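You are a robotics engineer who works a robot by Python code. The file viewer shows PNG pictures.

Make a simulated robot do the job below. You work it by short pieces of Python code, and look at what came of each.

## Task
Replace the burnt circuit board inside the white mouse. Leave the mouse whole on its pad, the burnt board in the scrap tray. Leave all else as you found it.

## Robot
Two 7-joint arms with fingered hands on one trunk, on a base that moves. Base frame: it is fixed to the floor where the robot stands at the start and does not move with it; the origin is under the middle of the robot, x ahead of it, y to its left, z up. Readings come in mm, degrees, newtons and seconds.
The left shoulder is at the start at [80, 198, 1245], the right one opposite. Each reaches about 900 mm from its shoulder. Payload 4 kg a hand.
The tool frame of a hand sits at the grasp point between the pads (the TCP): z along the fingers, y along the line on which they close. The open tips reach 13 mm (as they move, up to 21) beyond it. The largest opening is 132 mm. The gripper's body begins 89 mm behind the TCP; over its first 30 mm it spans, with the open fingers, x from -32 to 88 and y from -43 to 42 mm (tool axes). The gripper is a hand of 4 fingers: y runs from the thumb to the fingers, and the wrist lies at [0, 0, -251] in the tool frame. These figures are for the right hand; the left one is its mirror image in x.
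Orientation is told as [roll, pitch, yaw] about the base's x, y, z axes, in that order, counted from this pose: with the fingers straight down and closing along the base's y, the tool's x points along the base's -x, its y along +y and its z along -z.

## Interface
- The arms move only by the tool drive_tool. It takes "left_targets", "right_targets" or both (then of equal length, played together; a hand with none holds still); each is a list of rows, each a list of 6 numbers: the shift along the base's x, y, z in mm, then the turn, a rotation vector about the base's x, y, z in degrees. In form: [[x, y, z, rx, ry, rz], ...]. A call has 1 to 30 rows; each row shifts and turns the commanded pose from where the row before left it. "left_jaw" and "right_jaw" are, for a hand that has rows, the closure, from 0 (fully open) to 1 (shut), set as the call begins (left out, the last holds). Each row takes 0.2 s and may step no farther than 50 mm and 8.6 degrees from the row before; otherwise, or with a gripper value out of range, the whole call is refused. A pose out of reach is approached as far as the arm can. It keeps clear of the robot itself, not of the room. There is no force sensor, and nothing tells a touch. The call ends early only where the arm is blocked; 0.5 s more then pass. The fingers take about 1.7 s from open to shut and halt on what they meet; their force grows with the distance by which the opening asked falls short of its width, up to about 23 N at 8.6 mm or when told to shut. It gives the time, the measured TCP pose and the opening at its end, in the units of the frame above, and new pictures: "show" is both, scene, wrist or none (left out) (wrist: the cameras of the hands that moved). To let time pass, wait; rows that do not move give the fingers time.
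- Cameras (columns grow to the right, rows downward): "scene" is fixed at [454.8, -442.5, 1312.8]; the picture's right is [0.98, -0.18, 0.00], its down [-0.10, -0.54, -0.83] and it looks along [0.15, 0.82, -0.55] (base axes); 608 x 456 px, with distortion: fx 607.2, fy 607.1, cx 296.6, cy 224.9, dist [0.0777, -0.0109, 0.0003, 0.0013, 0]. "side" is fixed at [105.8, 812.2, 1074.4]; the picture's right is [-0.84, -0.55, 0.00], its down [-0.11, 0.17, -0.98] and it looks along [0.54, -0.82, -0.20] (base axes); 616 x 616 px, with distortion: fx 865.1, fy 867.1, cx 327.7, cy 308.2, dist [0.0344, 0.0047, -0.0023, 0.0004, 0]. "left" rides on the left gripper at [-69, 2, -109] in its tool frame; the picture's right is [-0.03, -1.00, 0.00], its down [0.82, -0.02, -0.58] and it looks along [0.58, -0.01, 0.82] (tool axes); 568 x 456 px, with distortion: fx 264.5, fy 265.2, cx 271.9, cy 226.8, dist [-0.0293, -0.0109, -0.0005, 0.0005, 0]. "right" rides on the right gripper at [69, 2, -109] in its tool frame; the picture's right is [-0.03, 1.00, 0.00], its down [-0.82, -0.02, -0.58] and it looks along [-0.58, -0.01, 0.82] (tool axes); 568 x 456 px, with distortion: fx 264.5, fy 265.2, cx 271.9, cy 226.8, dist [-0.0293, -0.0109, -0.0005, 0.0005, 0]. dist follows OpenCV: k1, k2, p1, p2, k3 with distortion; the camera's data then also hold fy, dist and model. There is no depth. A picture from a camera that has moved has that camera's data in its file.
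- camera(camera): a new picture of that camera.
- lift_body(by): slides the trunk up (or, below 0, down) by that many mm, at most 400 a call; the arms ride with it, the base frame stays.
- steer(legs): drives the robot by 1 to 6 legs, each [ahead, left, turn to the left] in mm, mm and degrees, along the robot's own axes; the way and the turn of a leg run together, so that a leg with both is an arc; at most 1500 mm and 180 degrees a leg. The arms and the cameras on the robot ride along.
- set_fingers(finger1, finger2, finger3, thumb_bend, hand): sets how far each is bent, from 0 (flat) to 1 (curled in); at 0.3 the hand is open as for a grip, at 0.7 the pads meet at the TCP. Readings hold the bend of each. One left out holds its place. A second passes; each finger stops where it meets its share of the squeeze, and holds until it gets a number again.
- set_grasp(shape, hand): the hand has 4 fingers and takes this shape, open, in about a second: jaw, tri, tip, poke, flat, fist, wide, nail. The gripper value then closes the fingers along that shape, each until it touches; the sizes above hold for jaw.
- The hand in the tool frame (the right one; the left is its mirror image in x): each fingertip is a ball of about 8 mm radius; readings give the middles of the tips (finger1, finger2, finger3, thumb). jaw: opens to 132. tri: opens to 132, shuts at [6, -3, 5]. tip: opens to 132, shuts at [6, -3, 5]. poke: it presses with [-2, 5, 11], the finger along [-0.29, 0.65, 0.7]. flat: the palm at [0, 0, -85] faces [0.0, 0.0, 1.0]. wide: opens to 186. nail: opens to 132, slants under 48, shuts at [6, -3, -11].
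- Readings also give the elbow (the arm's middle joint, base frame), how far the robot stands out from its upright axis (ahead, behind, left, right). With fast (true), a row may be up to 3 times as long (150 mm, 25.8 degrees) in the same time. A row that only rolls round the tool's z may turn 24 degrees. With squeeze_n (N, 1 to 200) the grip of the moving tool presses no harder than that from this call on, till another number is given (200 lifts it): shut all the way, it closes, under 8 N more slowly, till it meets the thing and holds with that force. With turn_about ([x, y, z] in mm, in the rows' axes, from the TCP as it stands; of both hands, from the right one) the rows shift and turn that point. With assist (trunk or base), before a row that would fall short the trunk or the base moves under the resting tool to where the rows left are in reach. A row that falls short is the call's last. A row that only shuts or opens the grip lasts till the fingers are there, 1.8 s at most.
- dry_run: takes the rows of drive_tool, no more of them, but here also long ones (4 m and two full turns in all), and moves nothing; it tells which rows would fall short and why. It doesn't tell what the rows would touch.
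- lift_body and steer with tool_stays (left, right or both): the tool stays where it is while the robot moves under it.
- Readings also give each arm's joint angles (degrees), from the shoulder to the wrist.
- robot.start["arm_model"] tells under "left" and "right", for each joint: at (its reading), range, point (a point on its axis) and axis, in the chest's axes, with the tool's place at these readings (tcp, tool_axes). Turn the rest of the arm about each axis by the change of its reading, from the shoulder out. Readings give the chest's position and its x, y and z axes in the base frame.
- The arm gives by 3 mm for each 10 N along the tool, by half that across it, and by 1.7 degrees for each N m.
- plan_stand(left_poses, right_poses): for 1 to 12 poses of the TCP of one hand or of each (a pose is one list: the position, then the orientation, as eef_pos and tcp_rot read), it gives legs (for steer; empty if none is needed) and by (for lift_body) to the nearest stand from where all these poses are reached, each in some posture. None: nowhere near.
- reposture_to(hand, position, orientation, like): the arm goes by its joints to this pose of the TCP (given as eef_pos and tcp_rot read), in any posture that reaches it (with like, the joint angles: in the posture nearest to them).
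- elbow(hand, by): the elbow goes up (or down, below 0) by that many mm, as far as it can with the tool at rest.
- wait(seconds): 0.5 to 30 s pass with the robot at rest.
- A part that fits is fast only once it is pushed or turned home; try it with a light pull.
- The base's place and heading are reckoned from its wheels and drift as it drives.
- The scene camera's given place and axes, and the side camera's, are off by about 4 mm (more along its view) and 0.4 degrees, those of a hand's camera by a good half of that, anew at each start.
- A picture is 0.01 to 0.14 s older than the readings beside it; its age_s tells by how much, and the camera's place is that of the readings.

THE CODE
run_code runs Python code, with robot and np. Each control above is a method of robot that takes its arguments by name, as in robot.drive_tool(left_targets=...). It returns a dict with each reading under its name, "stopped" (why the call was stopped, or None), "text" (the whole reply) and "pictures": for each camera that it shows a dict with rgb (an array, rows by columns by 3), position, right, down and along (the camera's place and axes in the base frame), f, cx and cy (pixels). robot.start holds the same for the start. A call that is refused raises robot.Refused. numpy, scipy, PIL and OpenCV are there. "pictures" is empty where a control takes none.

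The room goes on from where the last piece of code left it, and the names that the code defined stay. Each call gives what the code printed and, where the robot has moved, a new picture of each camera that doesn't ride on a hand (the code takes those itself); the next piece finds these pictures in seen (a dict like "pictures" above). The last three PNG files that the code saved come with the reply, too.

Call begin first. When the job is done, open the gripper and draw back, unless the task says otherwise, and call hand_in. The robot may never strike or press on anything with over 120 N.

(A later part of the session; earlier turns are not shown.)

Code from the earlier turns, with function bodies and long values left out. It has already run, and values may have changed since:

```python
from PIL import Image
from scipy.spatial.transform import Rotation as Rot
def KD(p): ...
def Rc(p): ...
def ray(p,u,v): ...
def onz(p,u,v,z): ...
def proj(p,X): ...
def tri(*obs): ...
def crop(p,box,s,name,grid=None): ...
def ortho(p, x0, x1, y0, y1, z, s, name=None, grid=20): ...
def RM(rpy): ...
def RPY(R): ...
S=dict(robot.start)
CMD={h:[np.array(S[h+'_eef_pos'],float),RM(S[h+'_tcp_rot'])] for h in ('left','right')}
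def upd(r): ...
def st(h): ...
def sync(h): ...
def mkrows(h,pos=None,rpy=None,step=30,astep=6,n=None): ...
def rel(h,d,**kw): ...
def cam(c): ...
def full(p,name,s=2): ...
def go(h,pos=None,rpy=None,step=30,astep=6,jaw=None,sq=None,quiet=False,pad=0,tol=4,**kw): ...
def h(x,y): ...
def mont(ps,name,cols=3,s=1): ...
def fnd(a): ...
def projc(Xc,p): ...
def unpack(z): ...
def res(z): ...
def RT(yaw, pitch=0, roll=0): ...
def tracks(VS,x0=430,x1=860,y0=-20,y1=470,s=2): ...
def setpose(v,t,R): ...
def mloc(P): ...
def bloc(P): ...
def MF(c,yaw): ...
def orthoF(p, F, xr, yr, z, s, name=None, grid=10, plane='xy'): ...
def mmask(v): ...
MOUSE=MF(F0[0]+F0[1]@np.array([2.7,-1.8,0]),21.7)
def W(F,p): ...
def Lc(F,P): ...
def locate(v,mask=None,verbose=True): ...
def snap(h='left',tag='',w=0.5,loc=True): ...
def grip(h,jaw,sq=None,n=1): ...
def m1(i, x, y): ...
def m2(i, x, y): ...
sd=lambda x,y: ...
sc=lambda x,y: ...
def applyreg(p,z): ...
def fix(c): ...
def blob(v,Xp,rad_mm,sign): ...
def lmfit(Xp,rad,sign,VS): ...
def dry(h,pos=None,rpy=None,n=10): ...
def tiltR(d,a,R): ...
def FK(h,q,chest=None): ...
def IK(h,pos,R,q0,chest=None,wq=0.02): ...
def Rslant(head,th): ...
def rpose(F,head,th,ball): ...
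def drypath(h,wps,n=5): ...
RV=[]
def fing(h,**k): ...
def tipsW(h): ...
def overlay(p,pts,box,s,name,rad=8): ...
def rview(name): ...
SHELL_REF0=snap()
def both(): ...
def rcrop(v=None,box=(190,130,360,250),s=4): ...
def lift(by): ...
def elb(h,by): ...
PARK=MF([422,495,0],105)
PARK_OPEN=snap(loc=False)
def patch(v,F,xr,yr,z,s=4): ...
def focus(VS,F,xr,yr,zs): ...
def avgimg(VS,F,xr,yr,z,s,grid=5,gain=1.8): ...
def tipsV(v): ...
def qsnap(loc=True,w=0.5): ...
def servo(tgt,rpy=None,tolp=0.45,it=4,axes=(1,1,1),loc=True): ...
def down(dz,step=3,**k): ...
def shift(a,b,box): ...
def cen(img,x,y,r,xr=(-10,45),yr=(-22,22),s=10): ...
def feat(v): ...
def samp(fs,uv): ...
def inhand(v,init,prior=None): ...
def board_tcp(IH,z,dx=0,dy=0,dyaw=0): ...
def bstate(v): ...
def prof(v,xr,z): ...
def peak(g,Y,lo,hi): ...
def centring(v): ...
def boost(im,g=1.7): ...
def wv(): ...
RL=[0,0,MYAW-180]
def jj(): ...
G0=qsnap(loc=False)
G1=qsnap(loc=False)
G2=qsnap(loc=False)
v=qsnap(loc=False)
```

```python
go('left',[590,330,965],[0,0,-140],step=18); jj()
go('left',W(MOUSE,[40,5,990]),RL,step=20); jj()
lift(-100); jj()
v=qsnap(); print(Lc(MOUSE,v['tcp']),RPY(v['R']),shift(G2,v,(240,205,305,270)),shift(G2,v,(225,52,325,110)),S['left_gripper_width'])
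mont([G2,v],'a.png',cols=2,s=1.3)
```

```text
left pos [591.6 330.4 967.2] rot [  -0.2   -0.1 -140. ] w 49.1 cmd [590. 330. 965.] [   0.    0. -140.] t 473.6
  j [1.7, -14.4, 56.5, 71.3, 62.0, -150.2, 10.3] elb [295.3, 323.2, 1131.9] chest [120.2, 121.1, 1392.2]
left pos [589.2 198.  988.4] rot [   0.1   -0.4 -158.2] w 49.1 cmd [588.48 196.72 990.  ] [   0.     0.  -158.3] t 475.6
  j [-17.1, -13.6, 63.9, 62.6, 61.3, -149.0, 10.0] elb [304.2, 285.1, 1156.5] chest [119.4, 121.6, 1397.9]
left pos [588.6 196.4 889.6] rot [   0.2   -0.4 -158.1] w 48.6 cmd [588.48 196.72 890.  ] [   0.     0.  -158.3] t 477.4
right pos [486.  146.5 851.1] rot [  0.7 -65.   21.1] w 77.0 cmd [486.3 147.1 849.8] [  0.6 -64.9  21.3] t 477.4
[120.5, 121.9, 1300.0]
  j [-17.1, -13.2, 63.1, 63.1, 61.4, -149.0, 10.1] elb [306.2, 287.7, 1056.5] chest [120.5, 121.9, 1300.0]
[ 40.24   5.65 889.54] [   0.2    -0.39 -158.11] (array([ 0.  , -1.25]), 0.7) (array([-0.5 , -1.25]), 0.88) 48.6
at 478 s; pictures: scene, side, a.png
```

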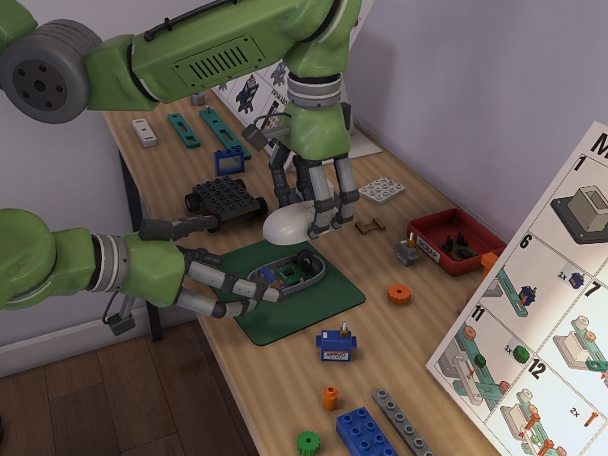

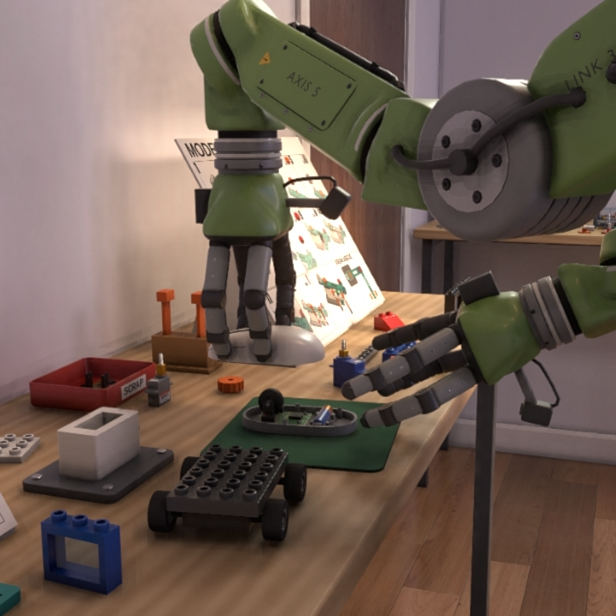

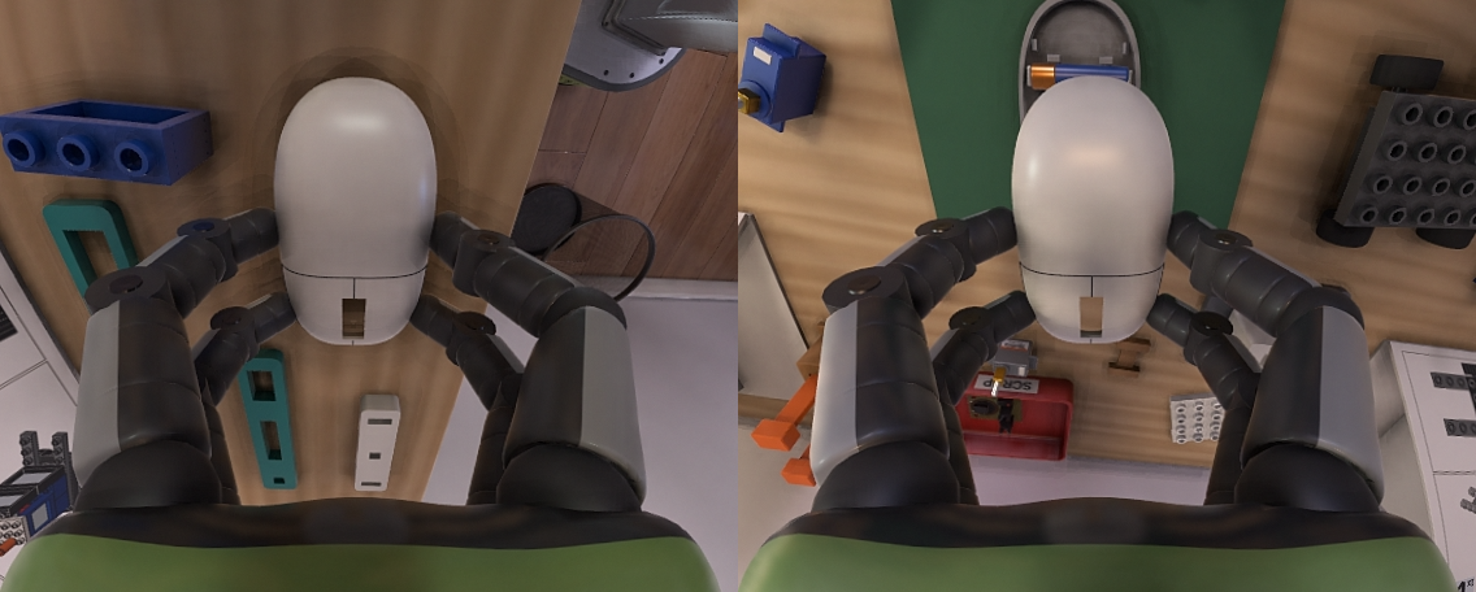

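```python
go('left',W(MOUSE,[10,-3.2,880]),RL,step=12,quiet=True)
go('left',W(MOUSE,[10,-3.2,860]),RL,step=7,quiet=True)
def look(tag=None):
    global LV,SV,RV,CV
    LV=qsnap(); SV=fix('side'); CV=fix('scene'); RV=cam('right')
    print('tcp',Lc(MOUSE,LV['tcp']),'rpy',RPY(LV['R']),'cmd',Lc(MOUSE,CMD['left'][0]),'w',S['left_gripper_width'],'inhand',shift(G2,LV,(225,52,325,110)),shift(G2,LV,(222,200,262,240)))
look()
a=orthoF(SV,MOUSE,(795,875),(-70,70),-3,8,None,5,'xz'); b=orthoF(CV,MOUSE,(795,875),(-70,70),-3,8,None,5,'xz')
mont([a,b],'a.png',cols=1)
rcrop(RV,(180,100,370,280),5).save('b.png')
c1=Image.fromarray(SHELL_REF0['rgb']).crop((195,45,355,285)).resize((720,1080),Image.BICUBIC);c2=Image.fromarray(LV['rgb']).crop((195,45,355,285)).resize((720,1080),Image.BICUBIC)
mont([c1,c2],'c.png',cols=2)
```

```text
tcp [ 10.77  -1.55 858.63] rpy [   0.38   -0.21 -158.08] cmd [ 10.   -3.2 860. ] w 48.7 inhand (array([-0.5, -1.5]), 0.96) (array([-7.  , -2.25]), 0.79)
at 481 s; pictures: scene, side, a.png, b.png, c.png
```

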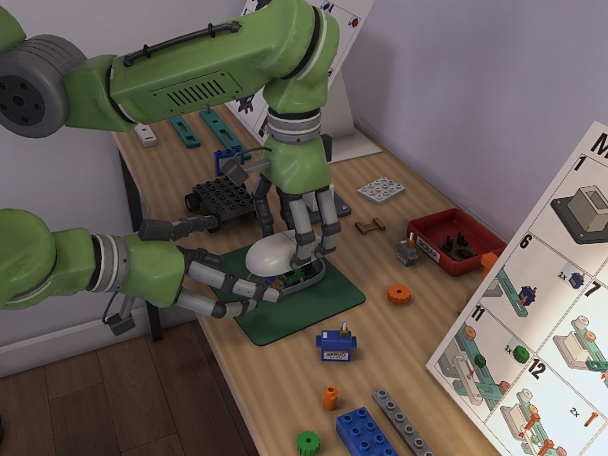

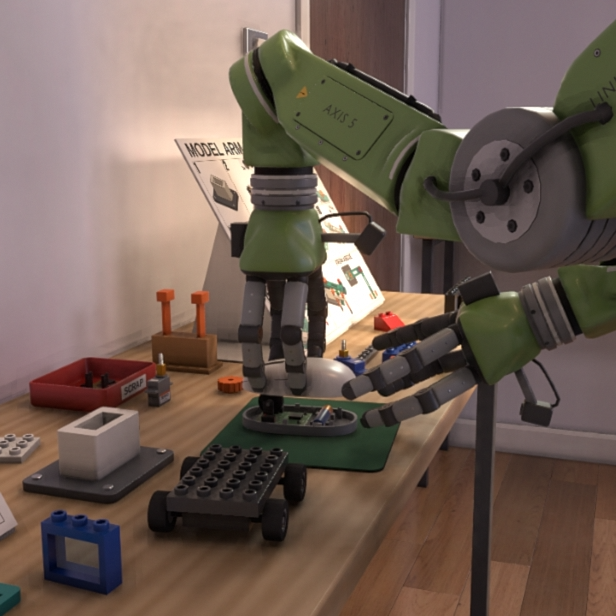

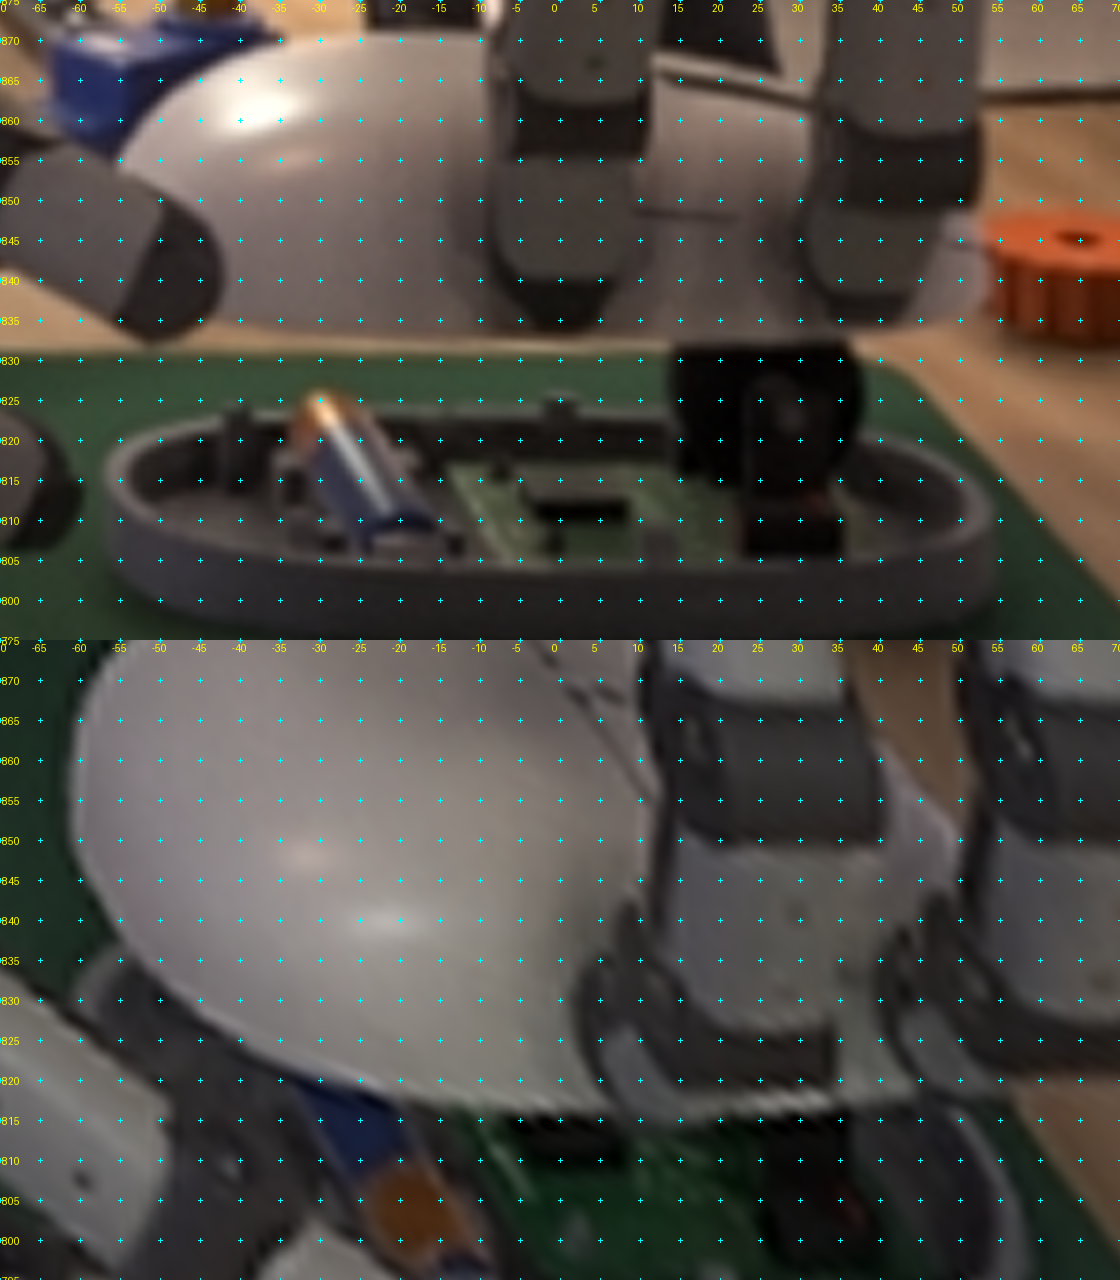

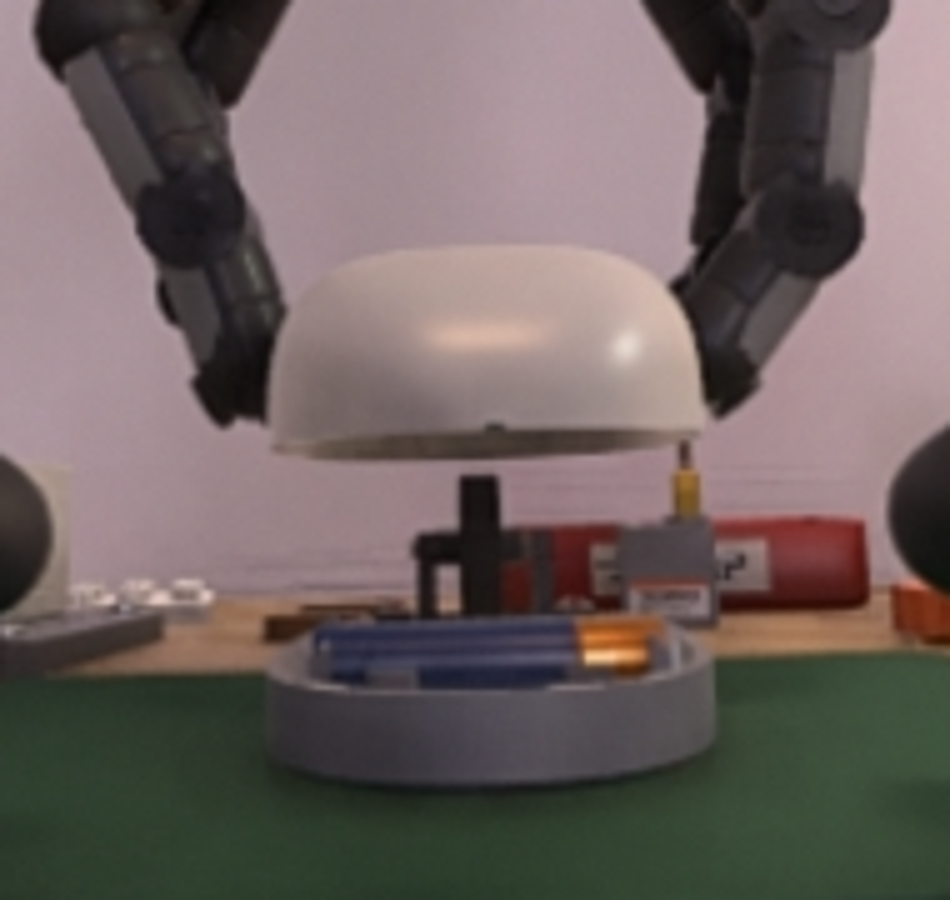

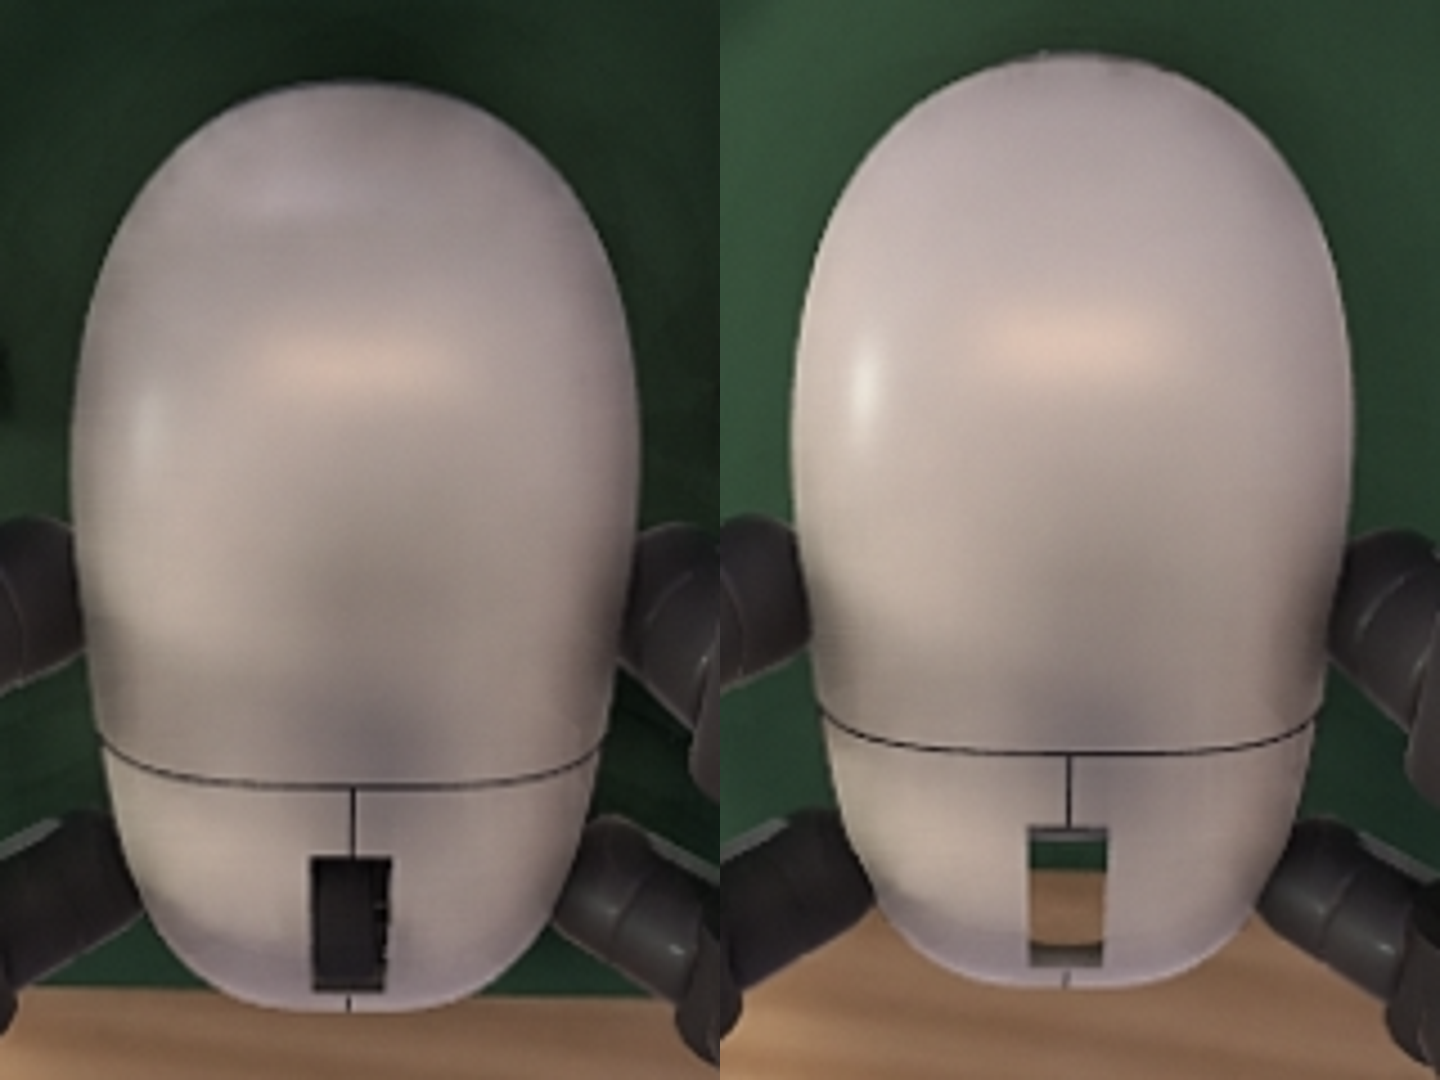

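```python
p,R=rpose(MOUSE,21.7,25,[-97,-3,830])
if dry('right',p,R): go('right',p,R,step=8)
look()
def yzview(v,x,s=10,zr=(800,875),yr=(-42,38)):
    return orthoF(v,MOUSE,zr,yr,x,s,None,5,'yz')
a=orthoF(SV,MOUSE,(795,875),(-70,70),-3,9,None,5,'xz'); a.save('a.png')
yzview(RV,-10,13).save('b.png')
print(Lc(MOUSE,RV['position']))
```

```text
every row is in reach
right pos [468.2 140.9 848.4] rot [  0.7 -65.   21.2] w 77.0 cmd [467.01 139.77 848.43] [ -0.  -65.   21.7] t 482.4
tcp [ 10.69  -1.66 858.63] rpy [   0.42   -0.2  -158.11] cmd [ 10.   -3.2 860. ] w 48.7 inhand (array([-0.5, -1.5]), 0.96) (array([-7.  , -2.25]), 0.8)
[-219.99    0.17  831.  ]
at 483 s; pictures: scene, side, a.png, b.png
```

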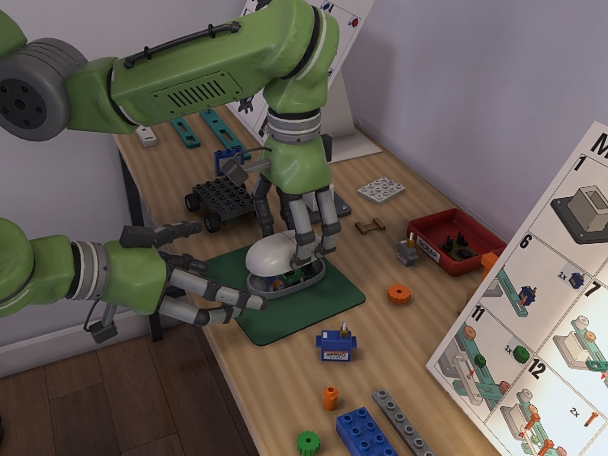

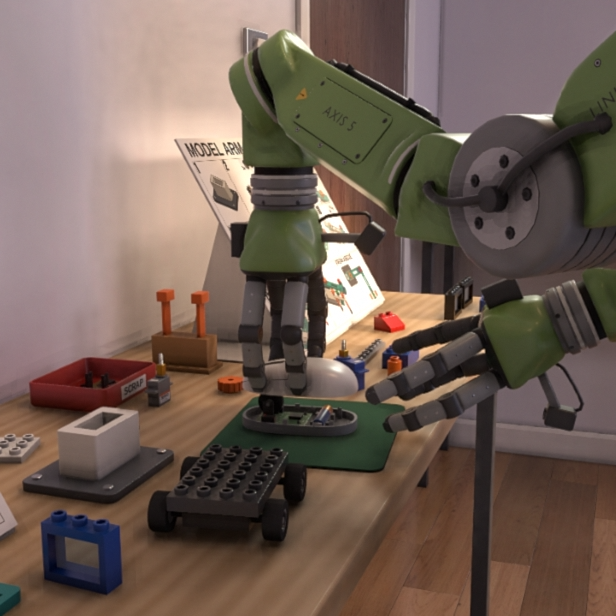

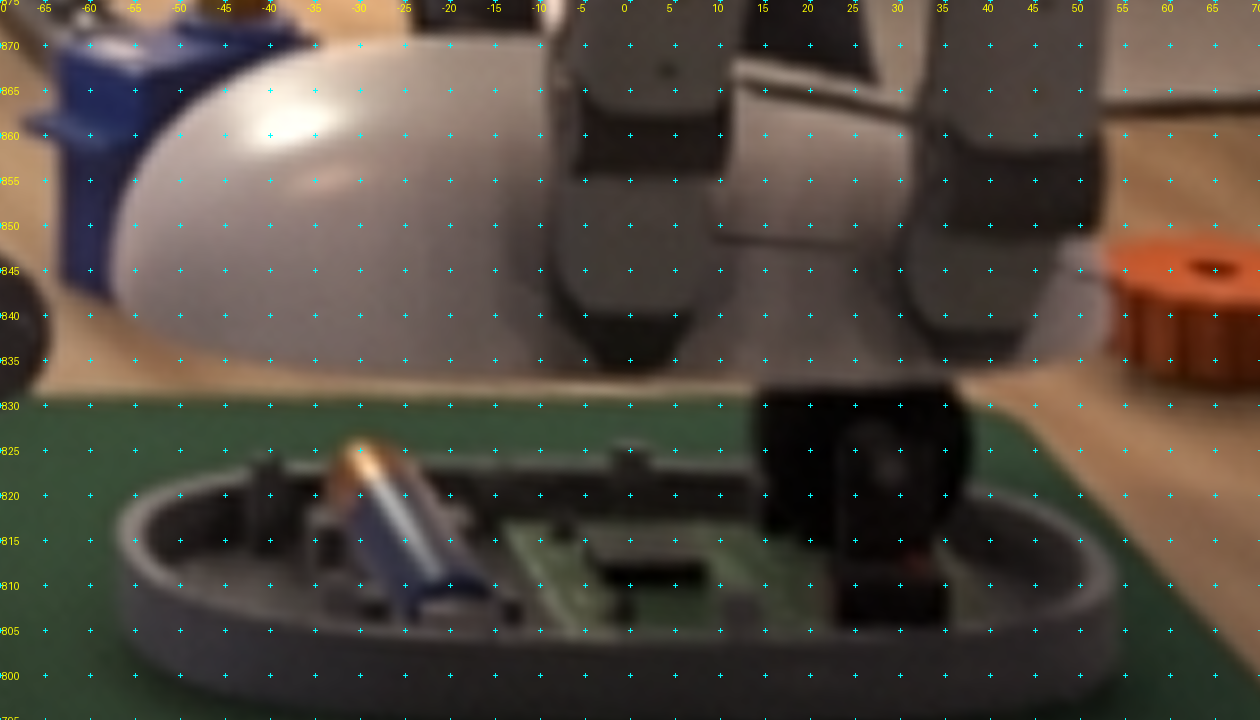

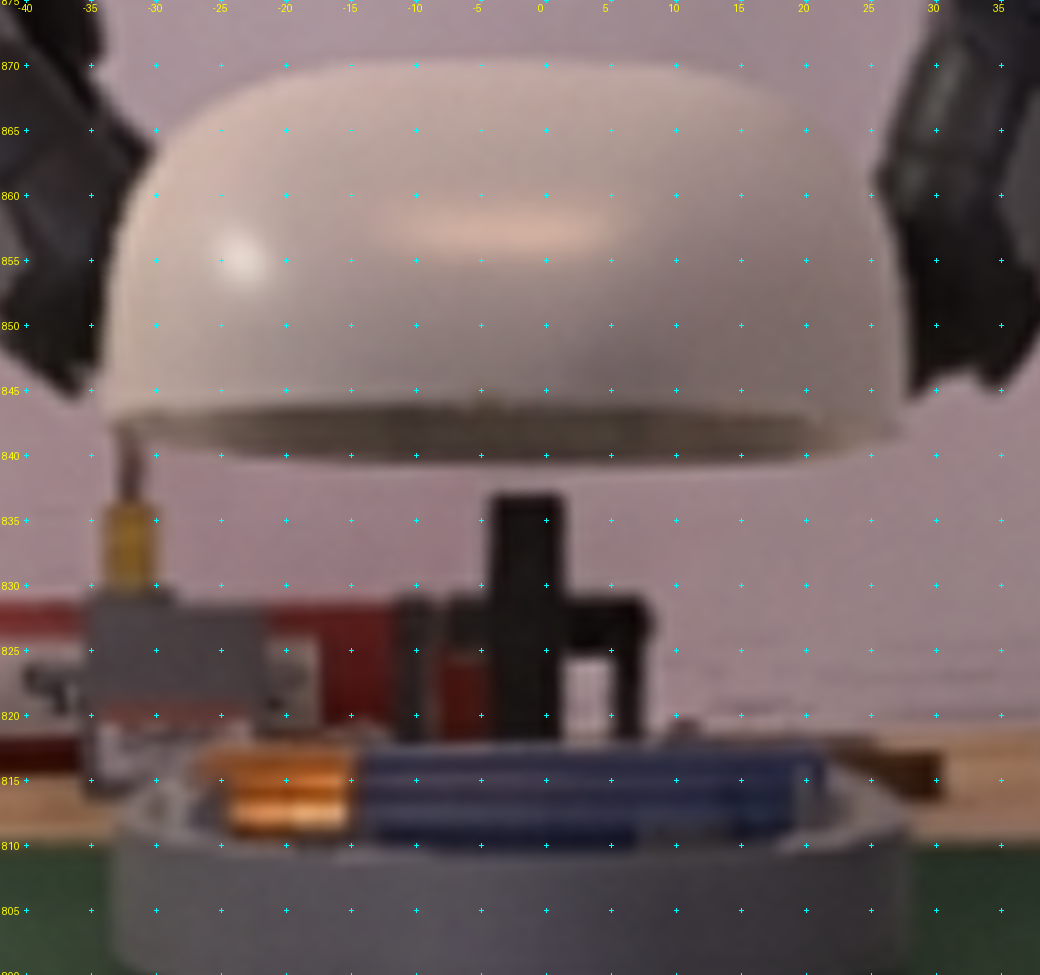

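```python
def mv(d,step=3,**k): 
    return go('left',CMD['left'][0]+MOUSE[1]@np.array(d,float),step=step,quiet=True,tol=9,**k)
go('left',CMD['left'][0]+MOUSE[1]@np.array([0.7,0.4,-18.5]),Rot.from_rotvec([-0.25,0.1,-0.2],degrees=True).as_matrix()@CMD['left'][1],step=3,quiet=True)
look()
def views(zr=(795,860)):
    a=orthoF(SV,MOUSE,zr,(-70,70),-3,9,None,5,'xz'); a.save('a.png')
    yzview(RV,-10,13,zr=(798,zr[1])).save('b.png')
    c1=Image.fromarray(SHELL_REF0['rgb']).crop((195,45,355,285)).resize((720,1080),Image.BICUBIC);c2=Image.fromarray(LV['rgb']).crop((195,45,355,285)).resize((720,1080),Image.BICUBIC)
    mont([c1,c2],'c.png',cols=2)
views()
```

```text
tcp [ 11.04  -2.09 841.44] rpy [   0.38   -0.15 -158.03] cmd [ 10.7  -2.8 841.5] w 48.7 inhand (array([-0.5 , -1.25]), 0.97) (array([-6.75, -2.25]), 0.8)
at 485 s; pictures: scene, side, a.png, b.png, c.png
```

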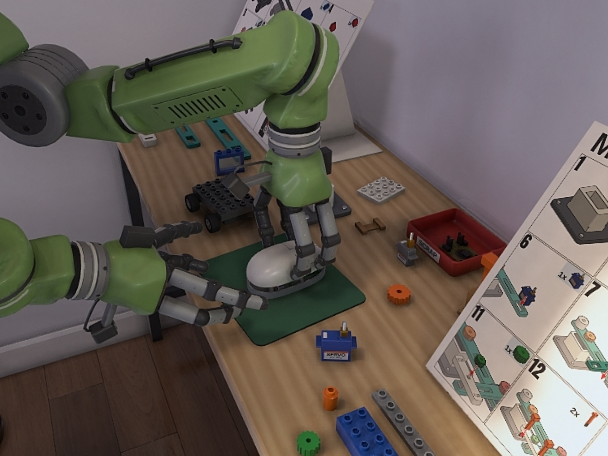

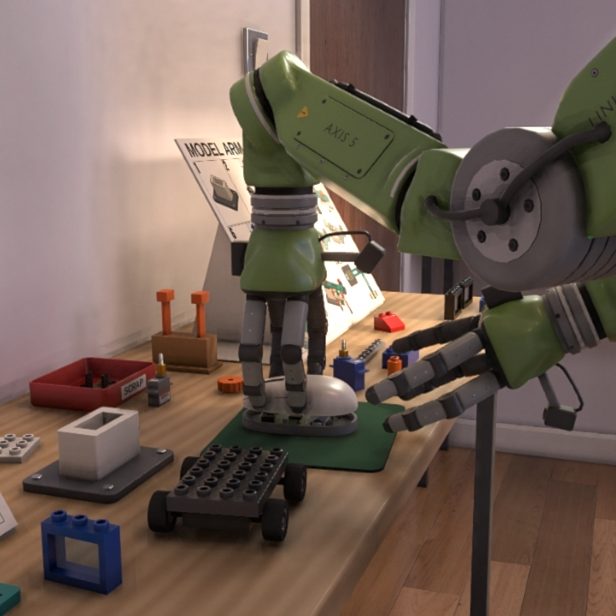

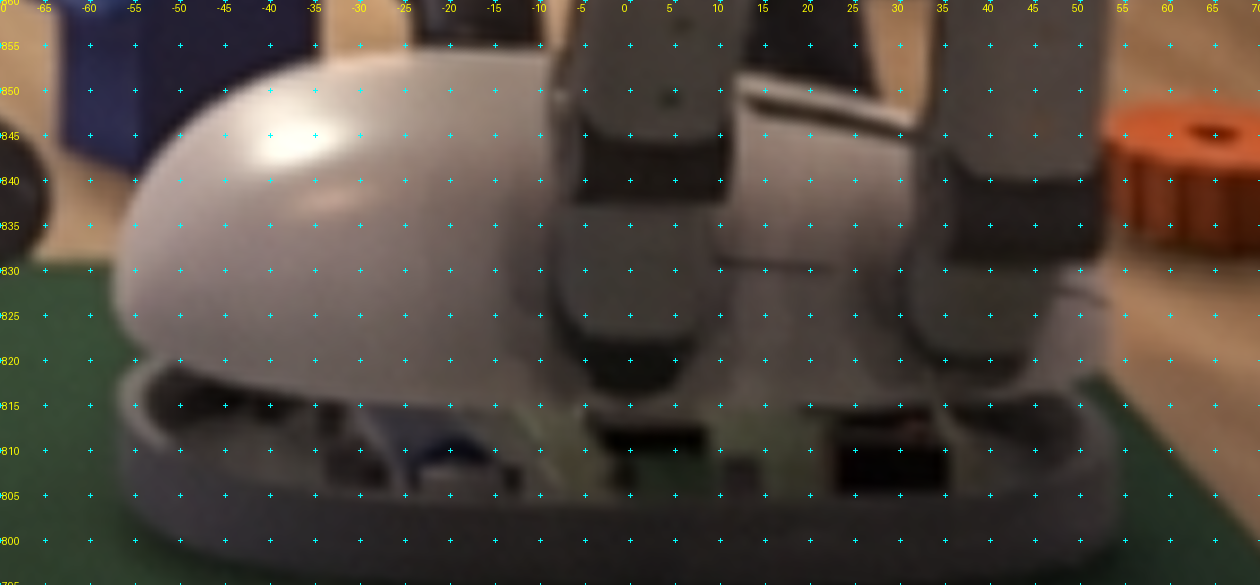

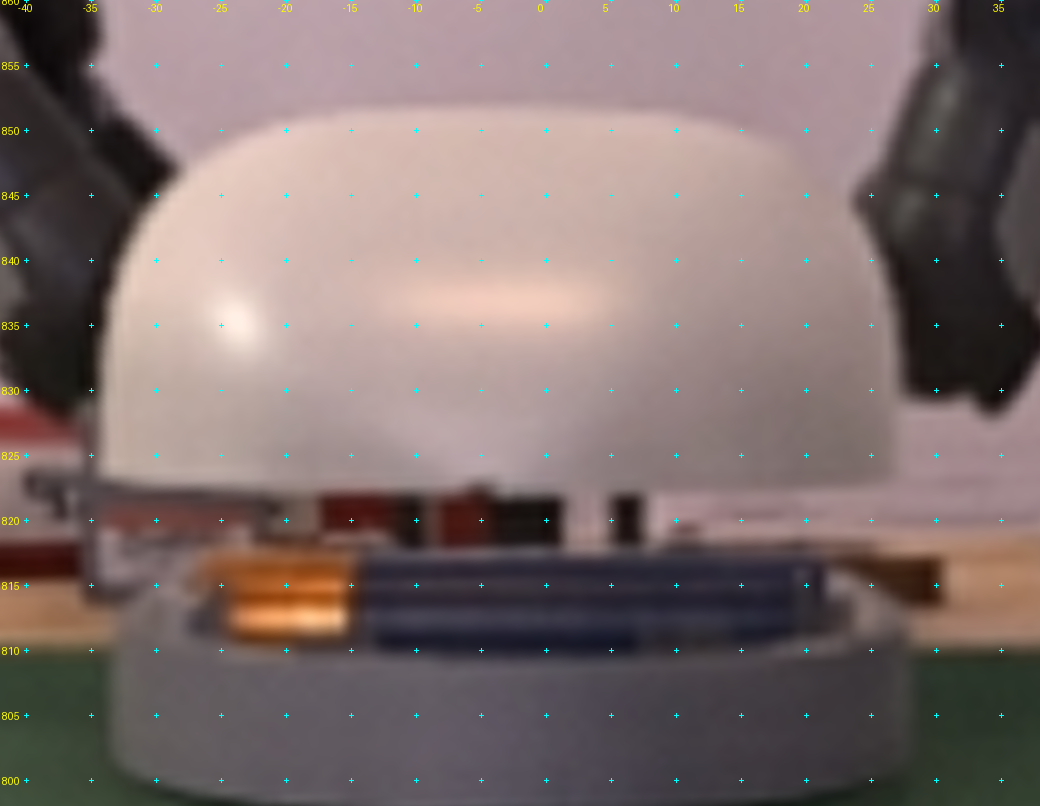

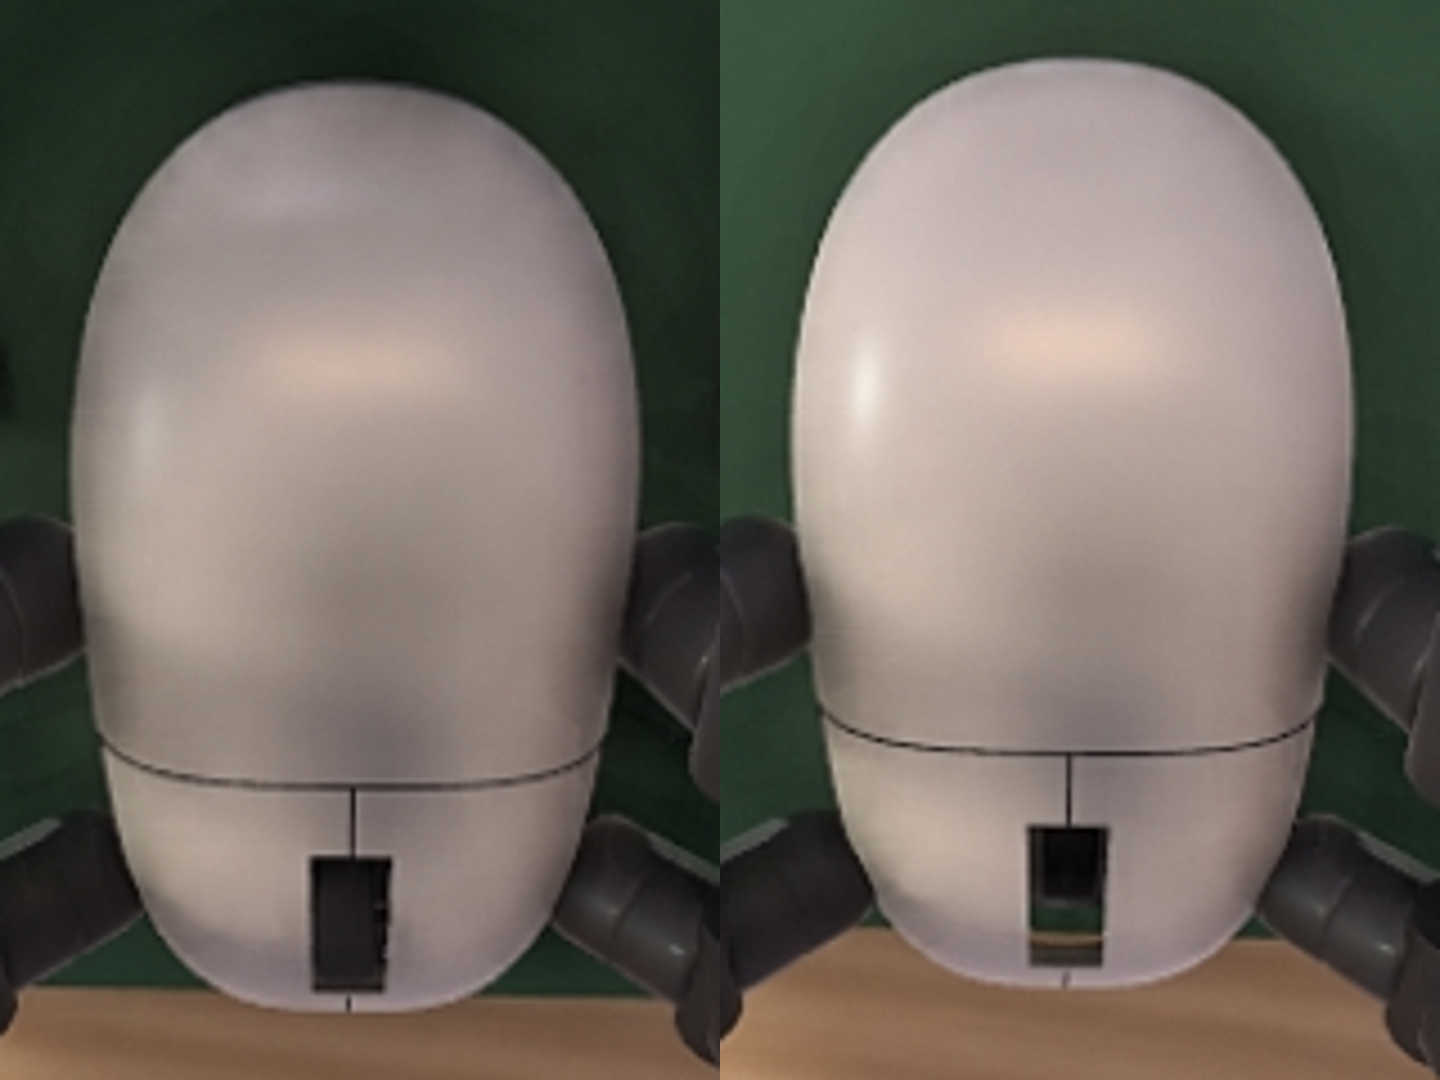

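```python
go('left',CMD['left'][0]+MOUSE[1]@np.array([0.4,0.7,-2]),Rot.from_rotvec([0,0,-0.6],degrees=True).as_matrix()@CMD['left'][1],step=1.5,quiet=True)
mv([0,0,-4],step=1.5)
look(); views((795,855))
```

```text
tcp [ 11.95  -1.34 835.79] rpy [   0.19   -0.23 -159.07] cmd [ 11.1  -2.1 835.5] w 48.6 inhand (array([-1.  , -1.75]), 0.96) (array([-6.  , -2.25]), 0.8)
at 488 s; pictures: scene, side, a.png, b.png, c.png
```

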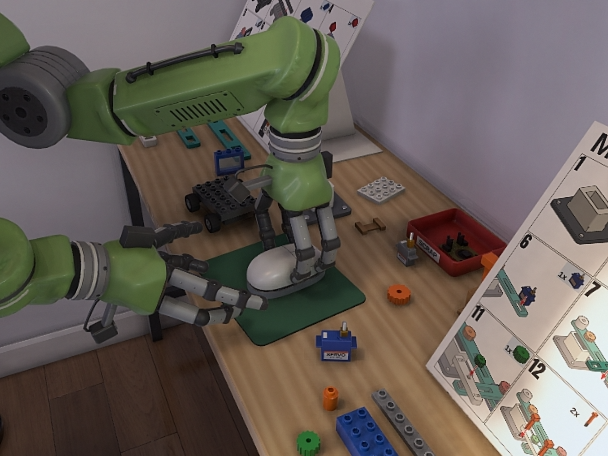

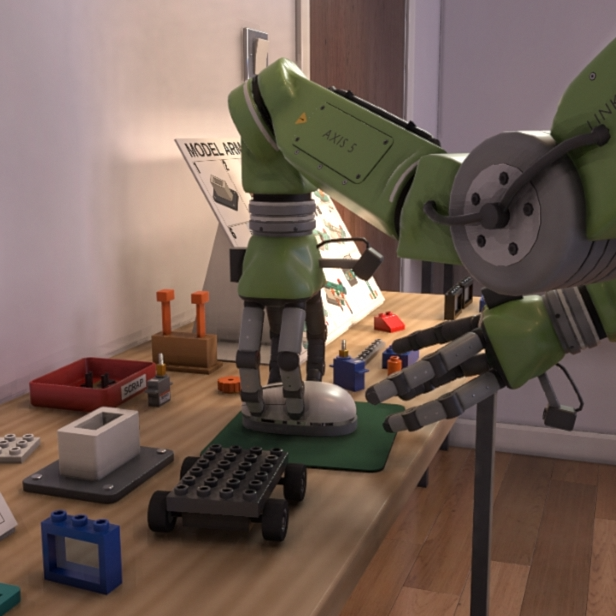

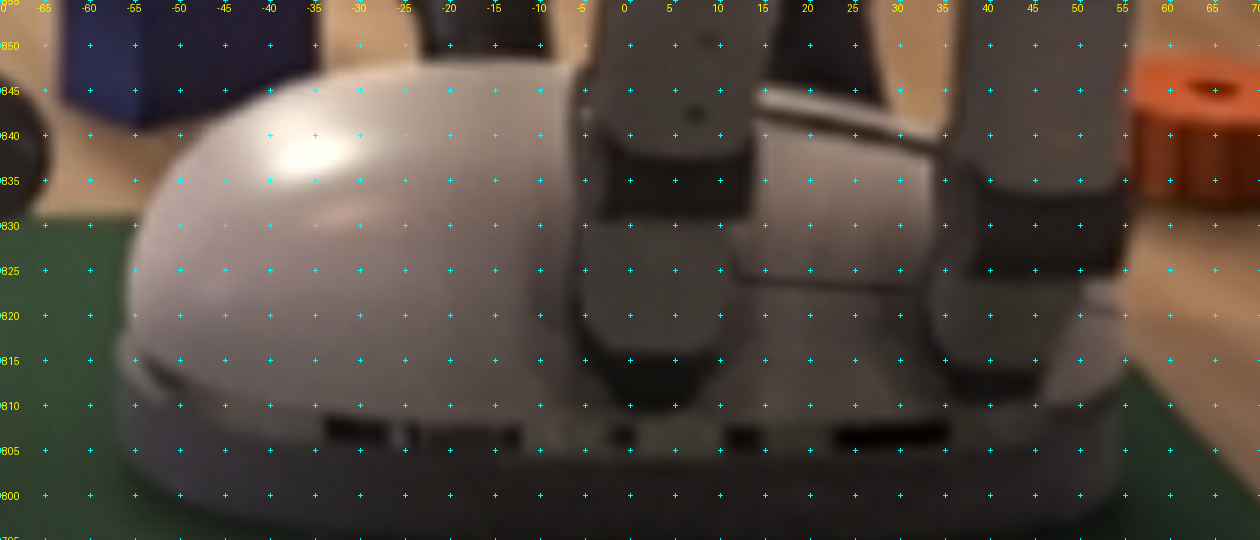

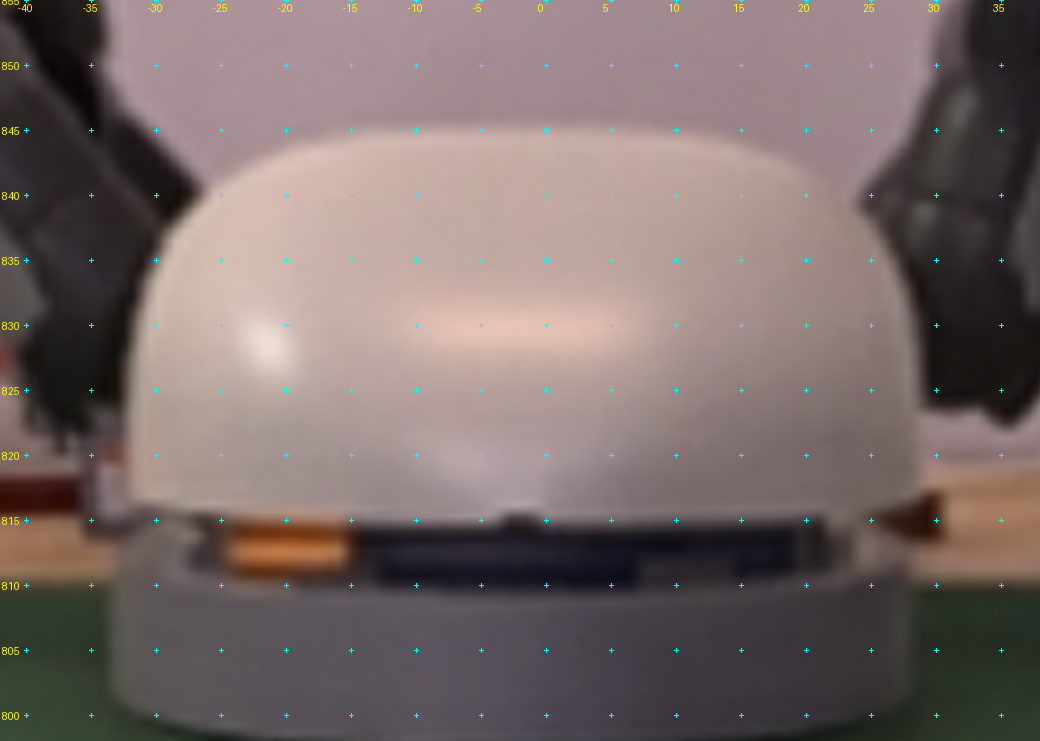

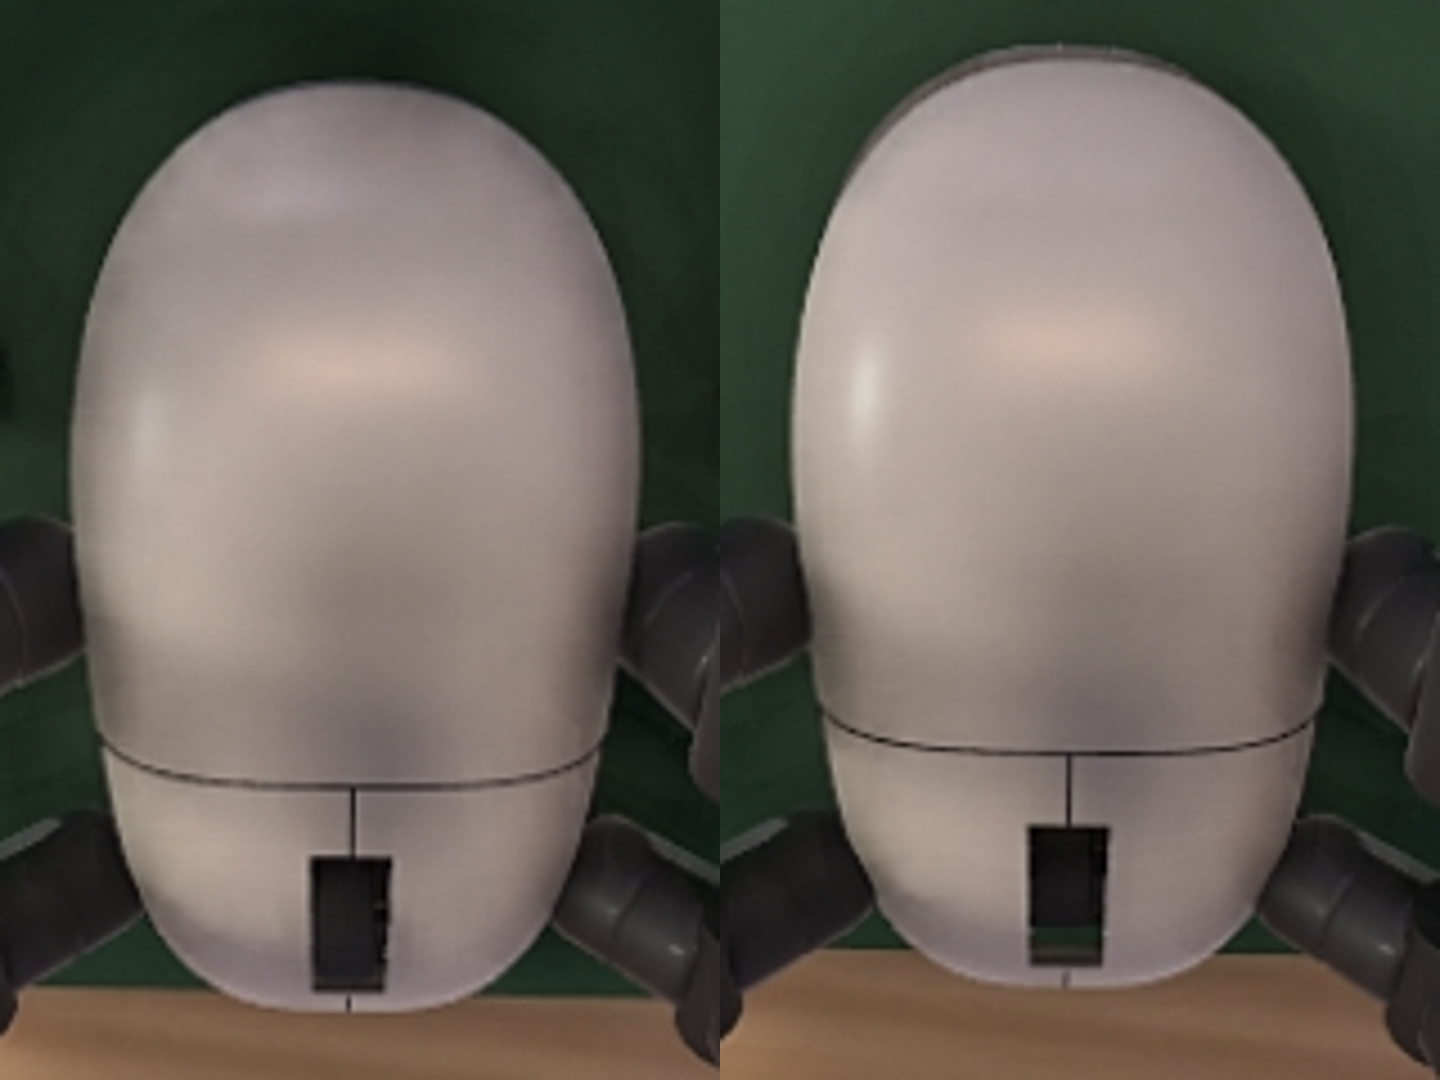

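```python
go('left',CMD['left'][0]+MOUSE[1]@np.array([-0.7,-0.7,0]),Rot.from_rotvec([0,0,0.15],degrees=True).as_matrix()@CMD['left'][1],step=1.5,quiet=True)
look(); views((795,855))
```

```text
tcp [ 11.34  -1.54 835.36] rpy [   0.23   -0.28 -159.12] cmd [ 10.4  -2.8 835.5] w 48.6 inhand (array([-0.5, -1.5]), 0.97) (array([-6.  , -2.25]), 0.8)
at 489 s; pictures: scene, side, a.png, b.png, c.png
```

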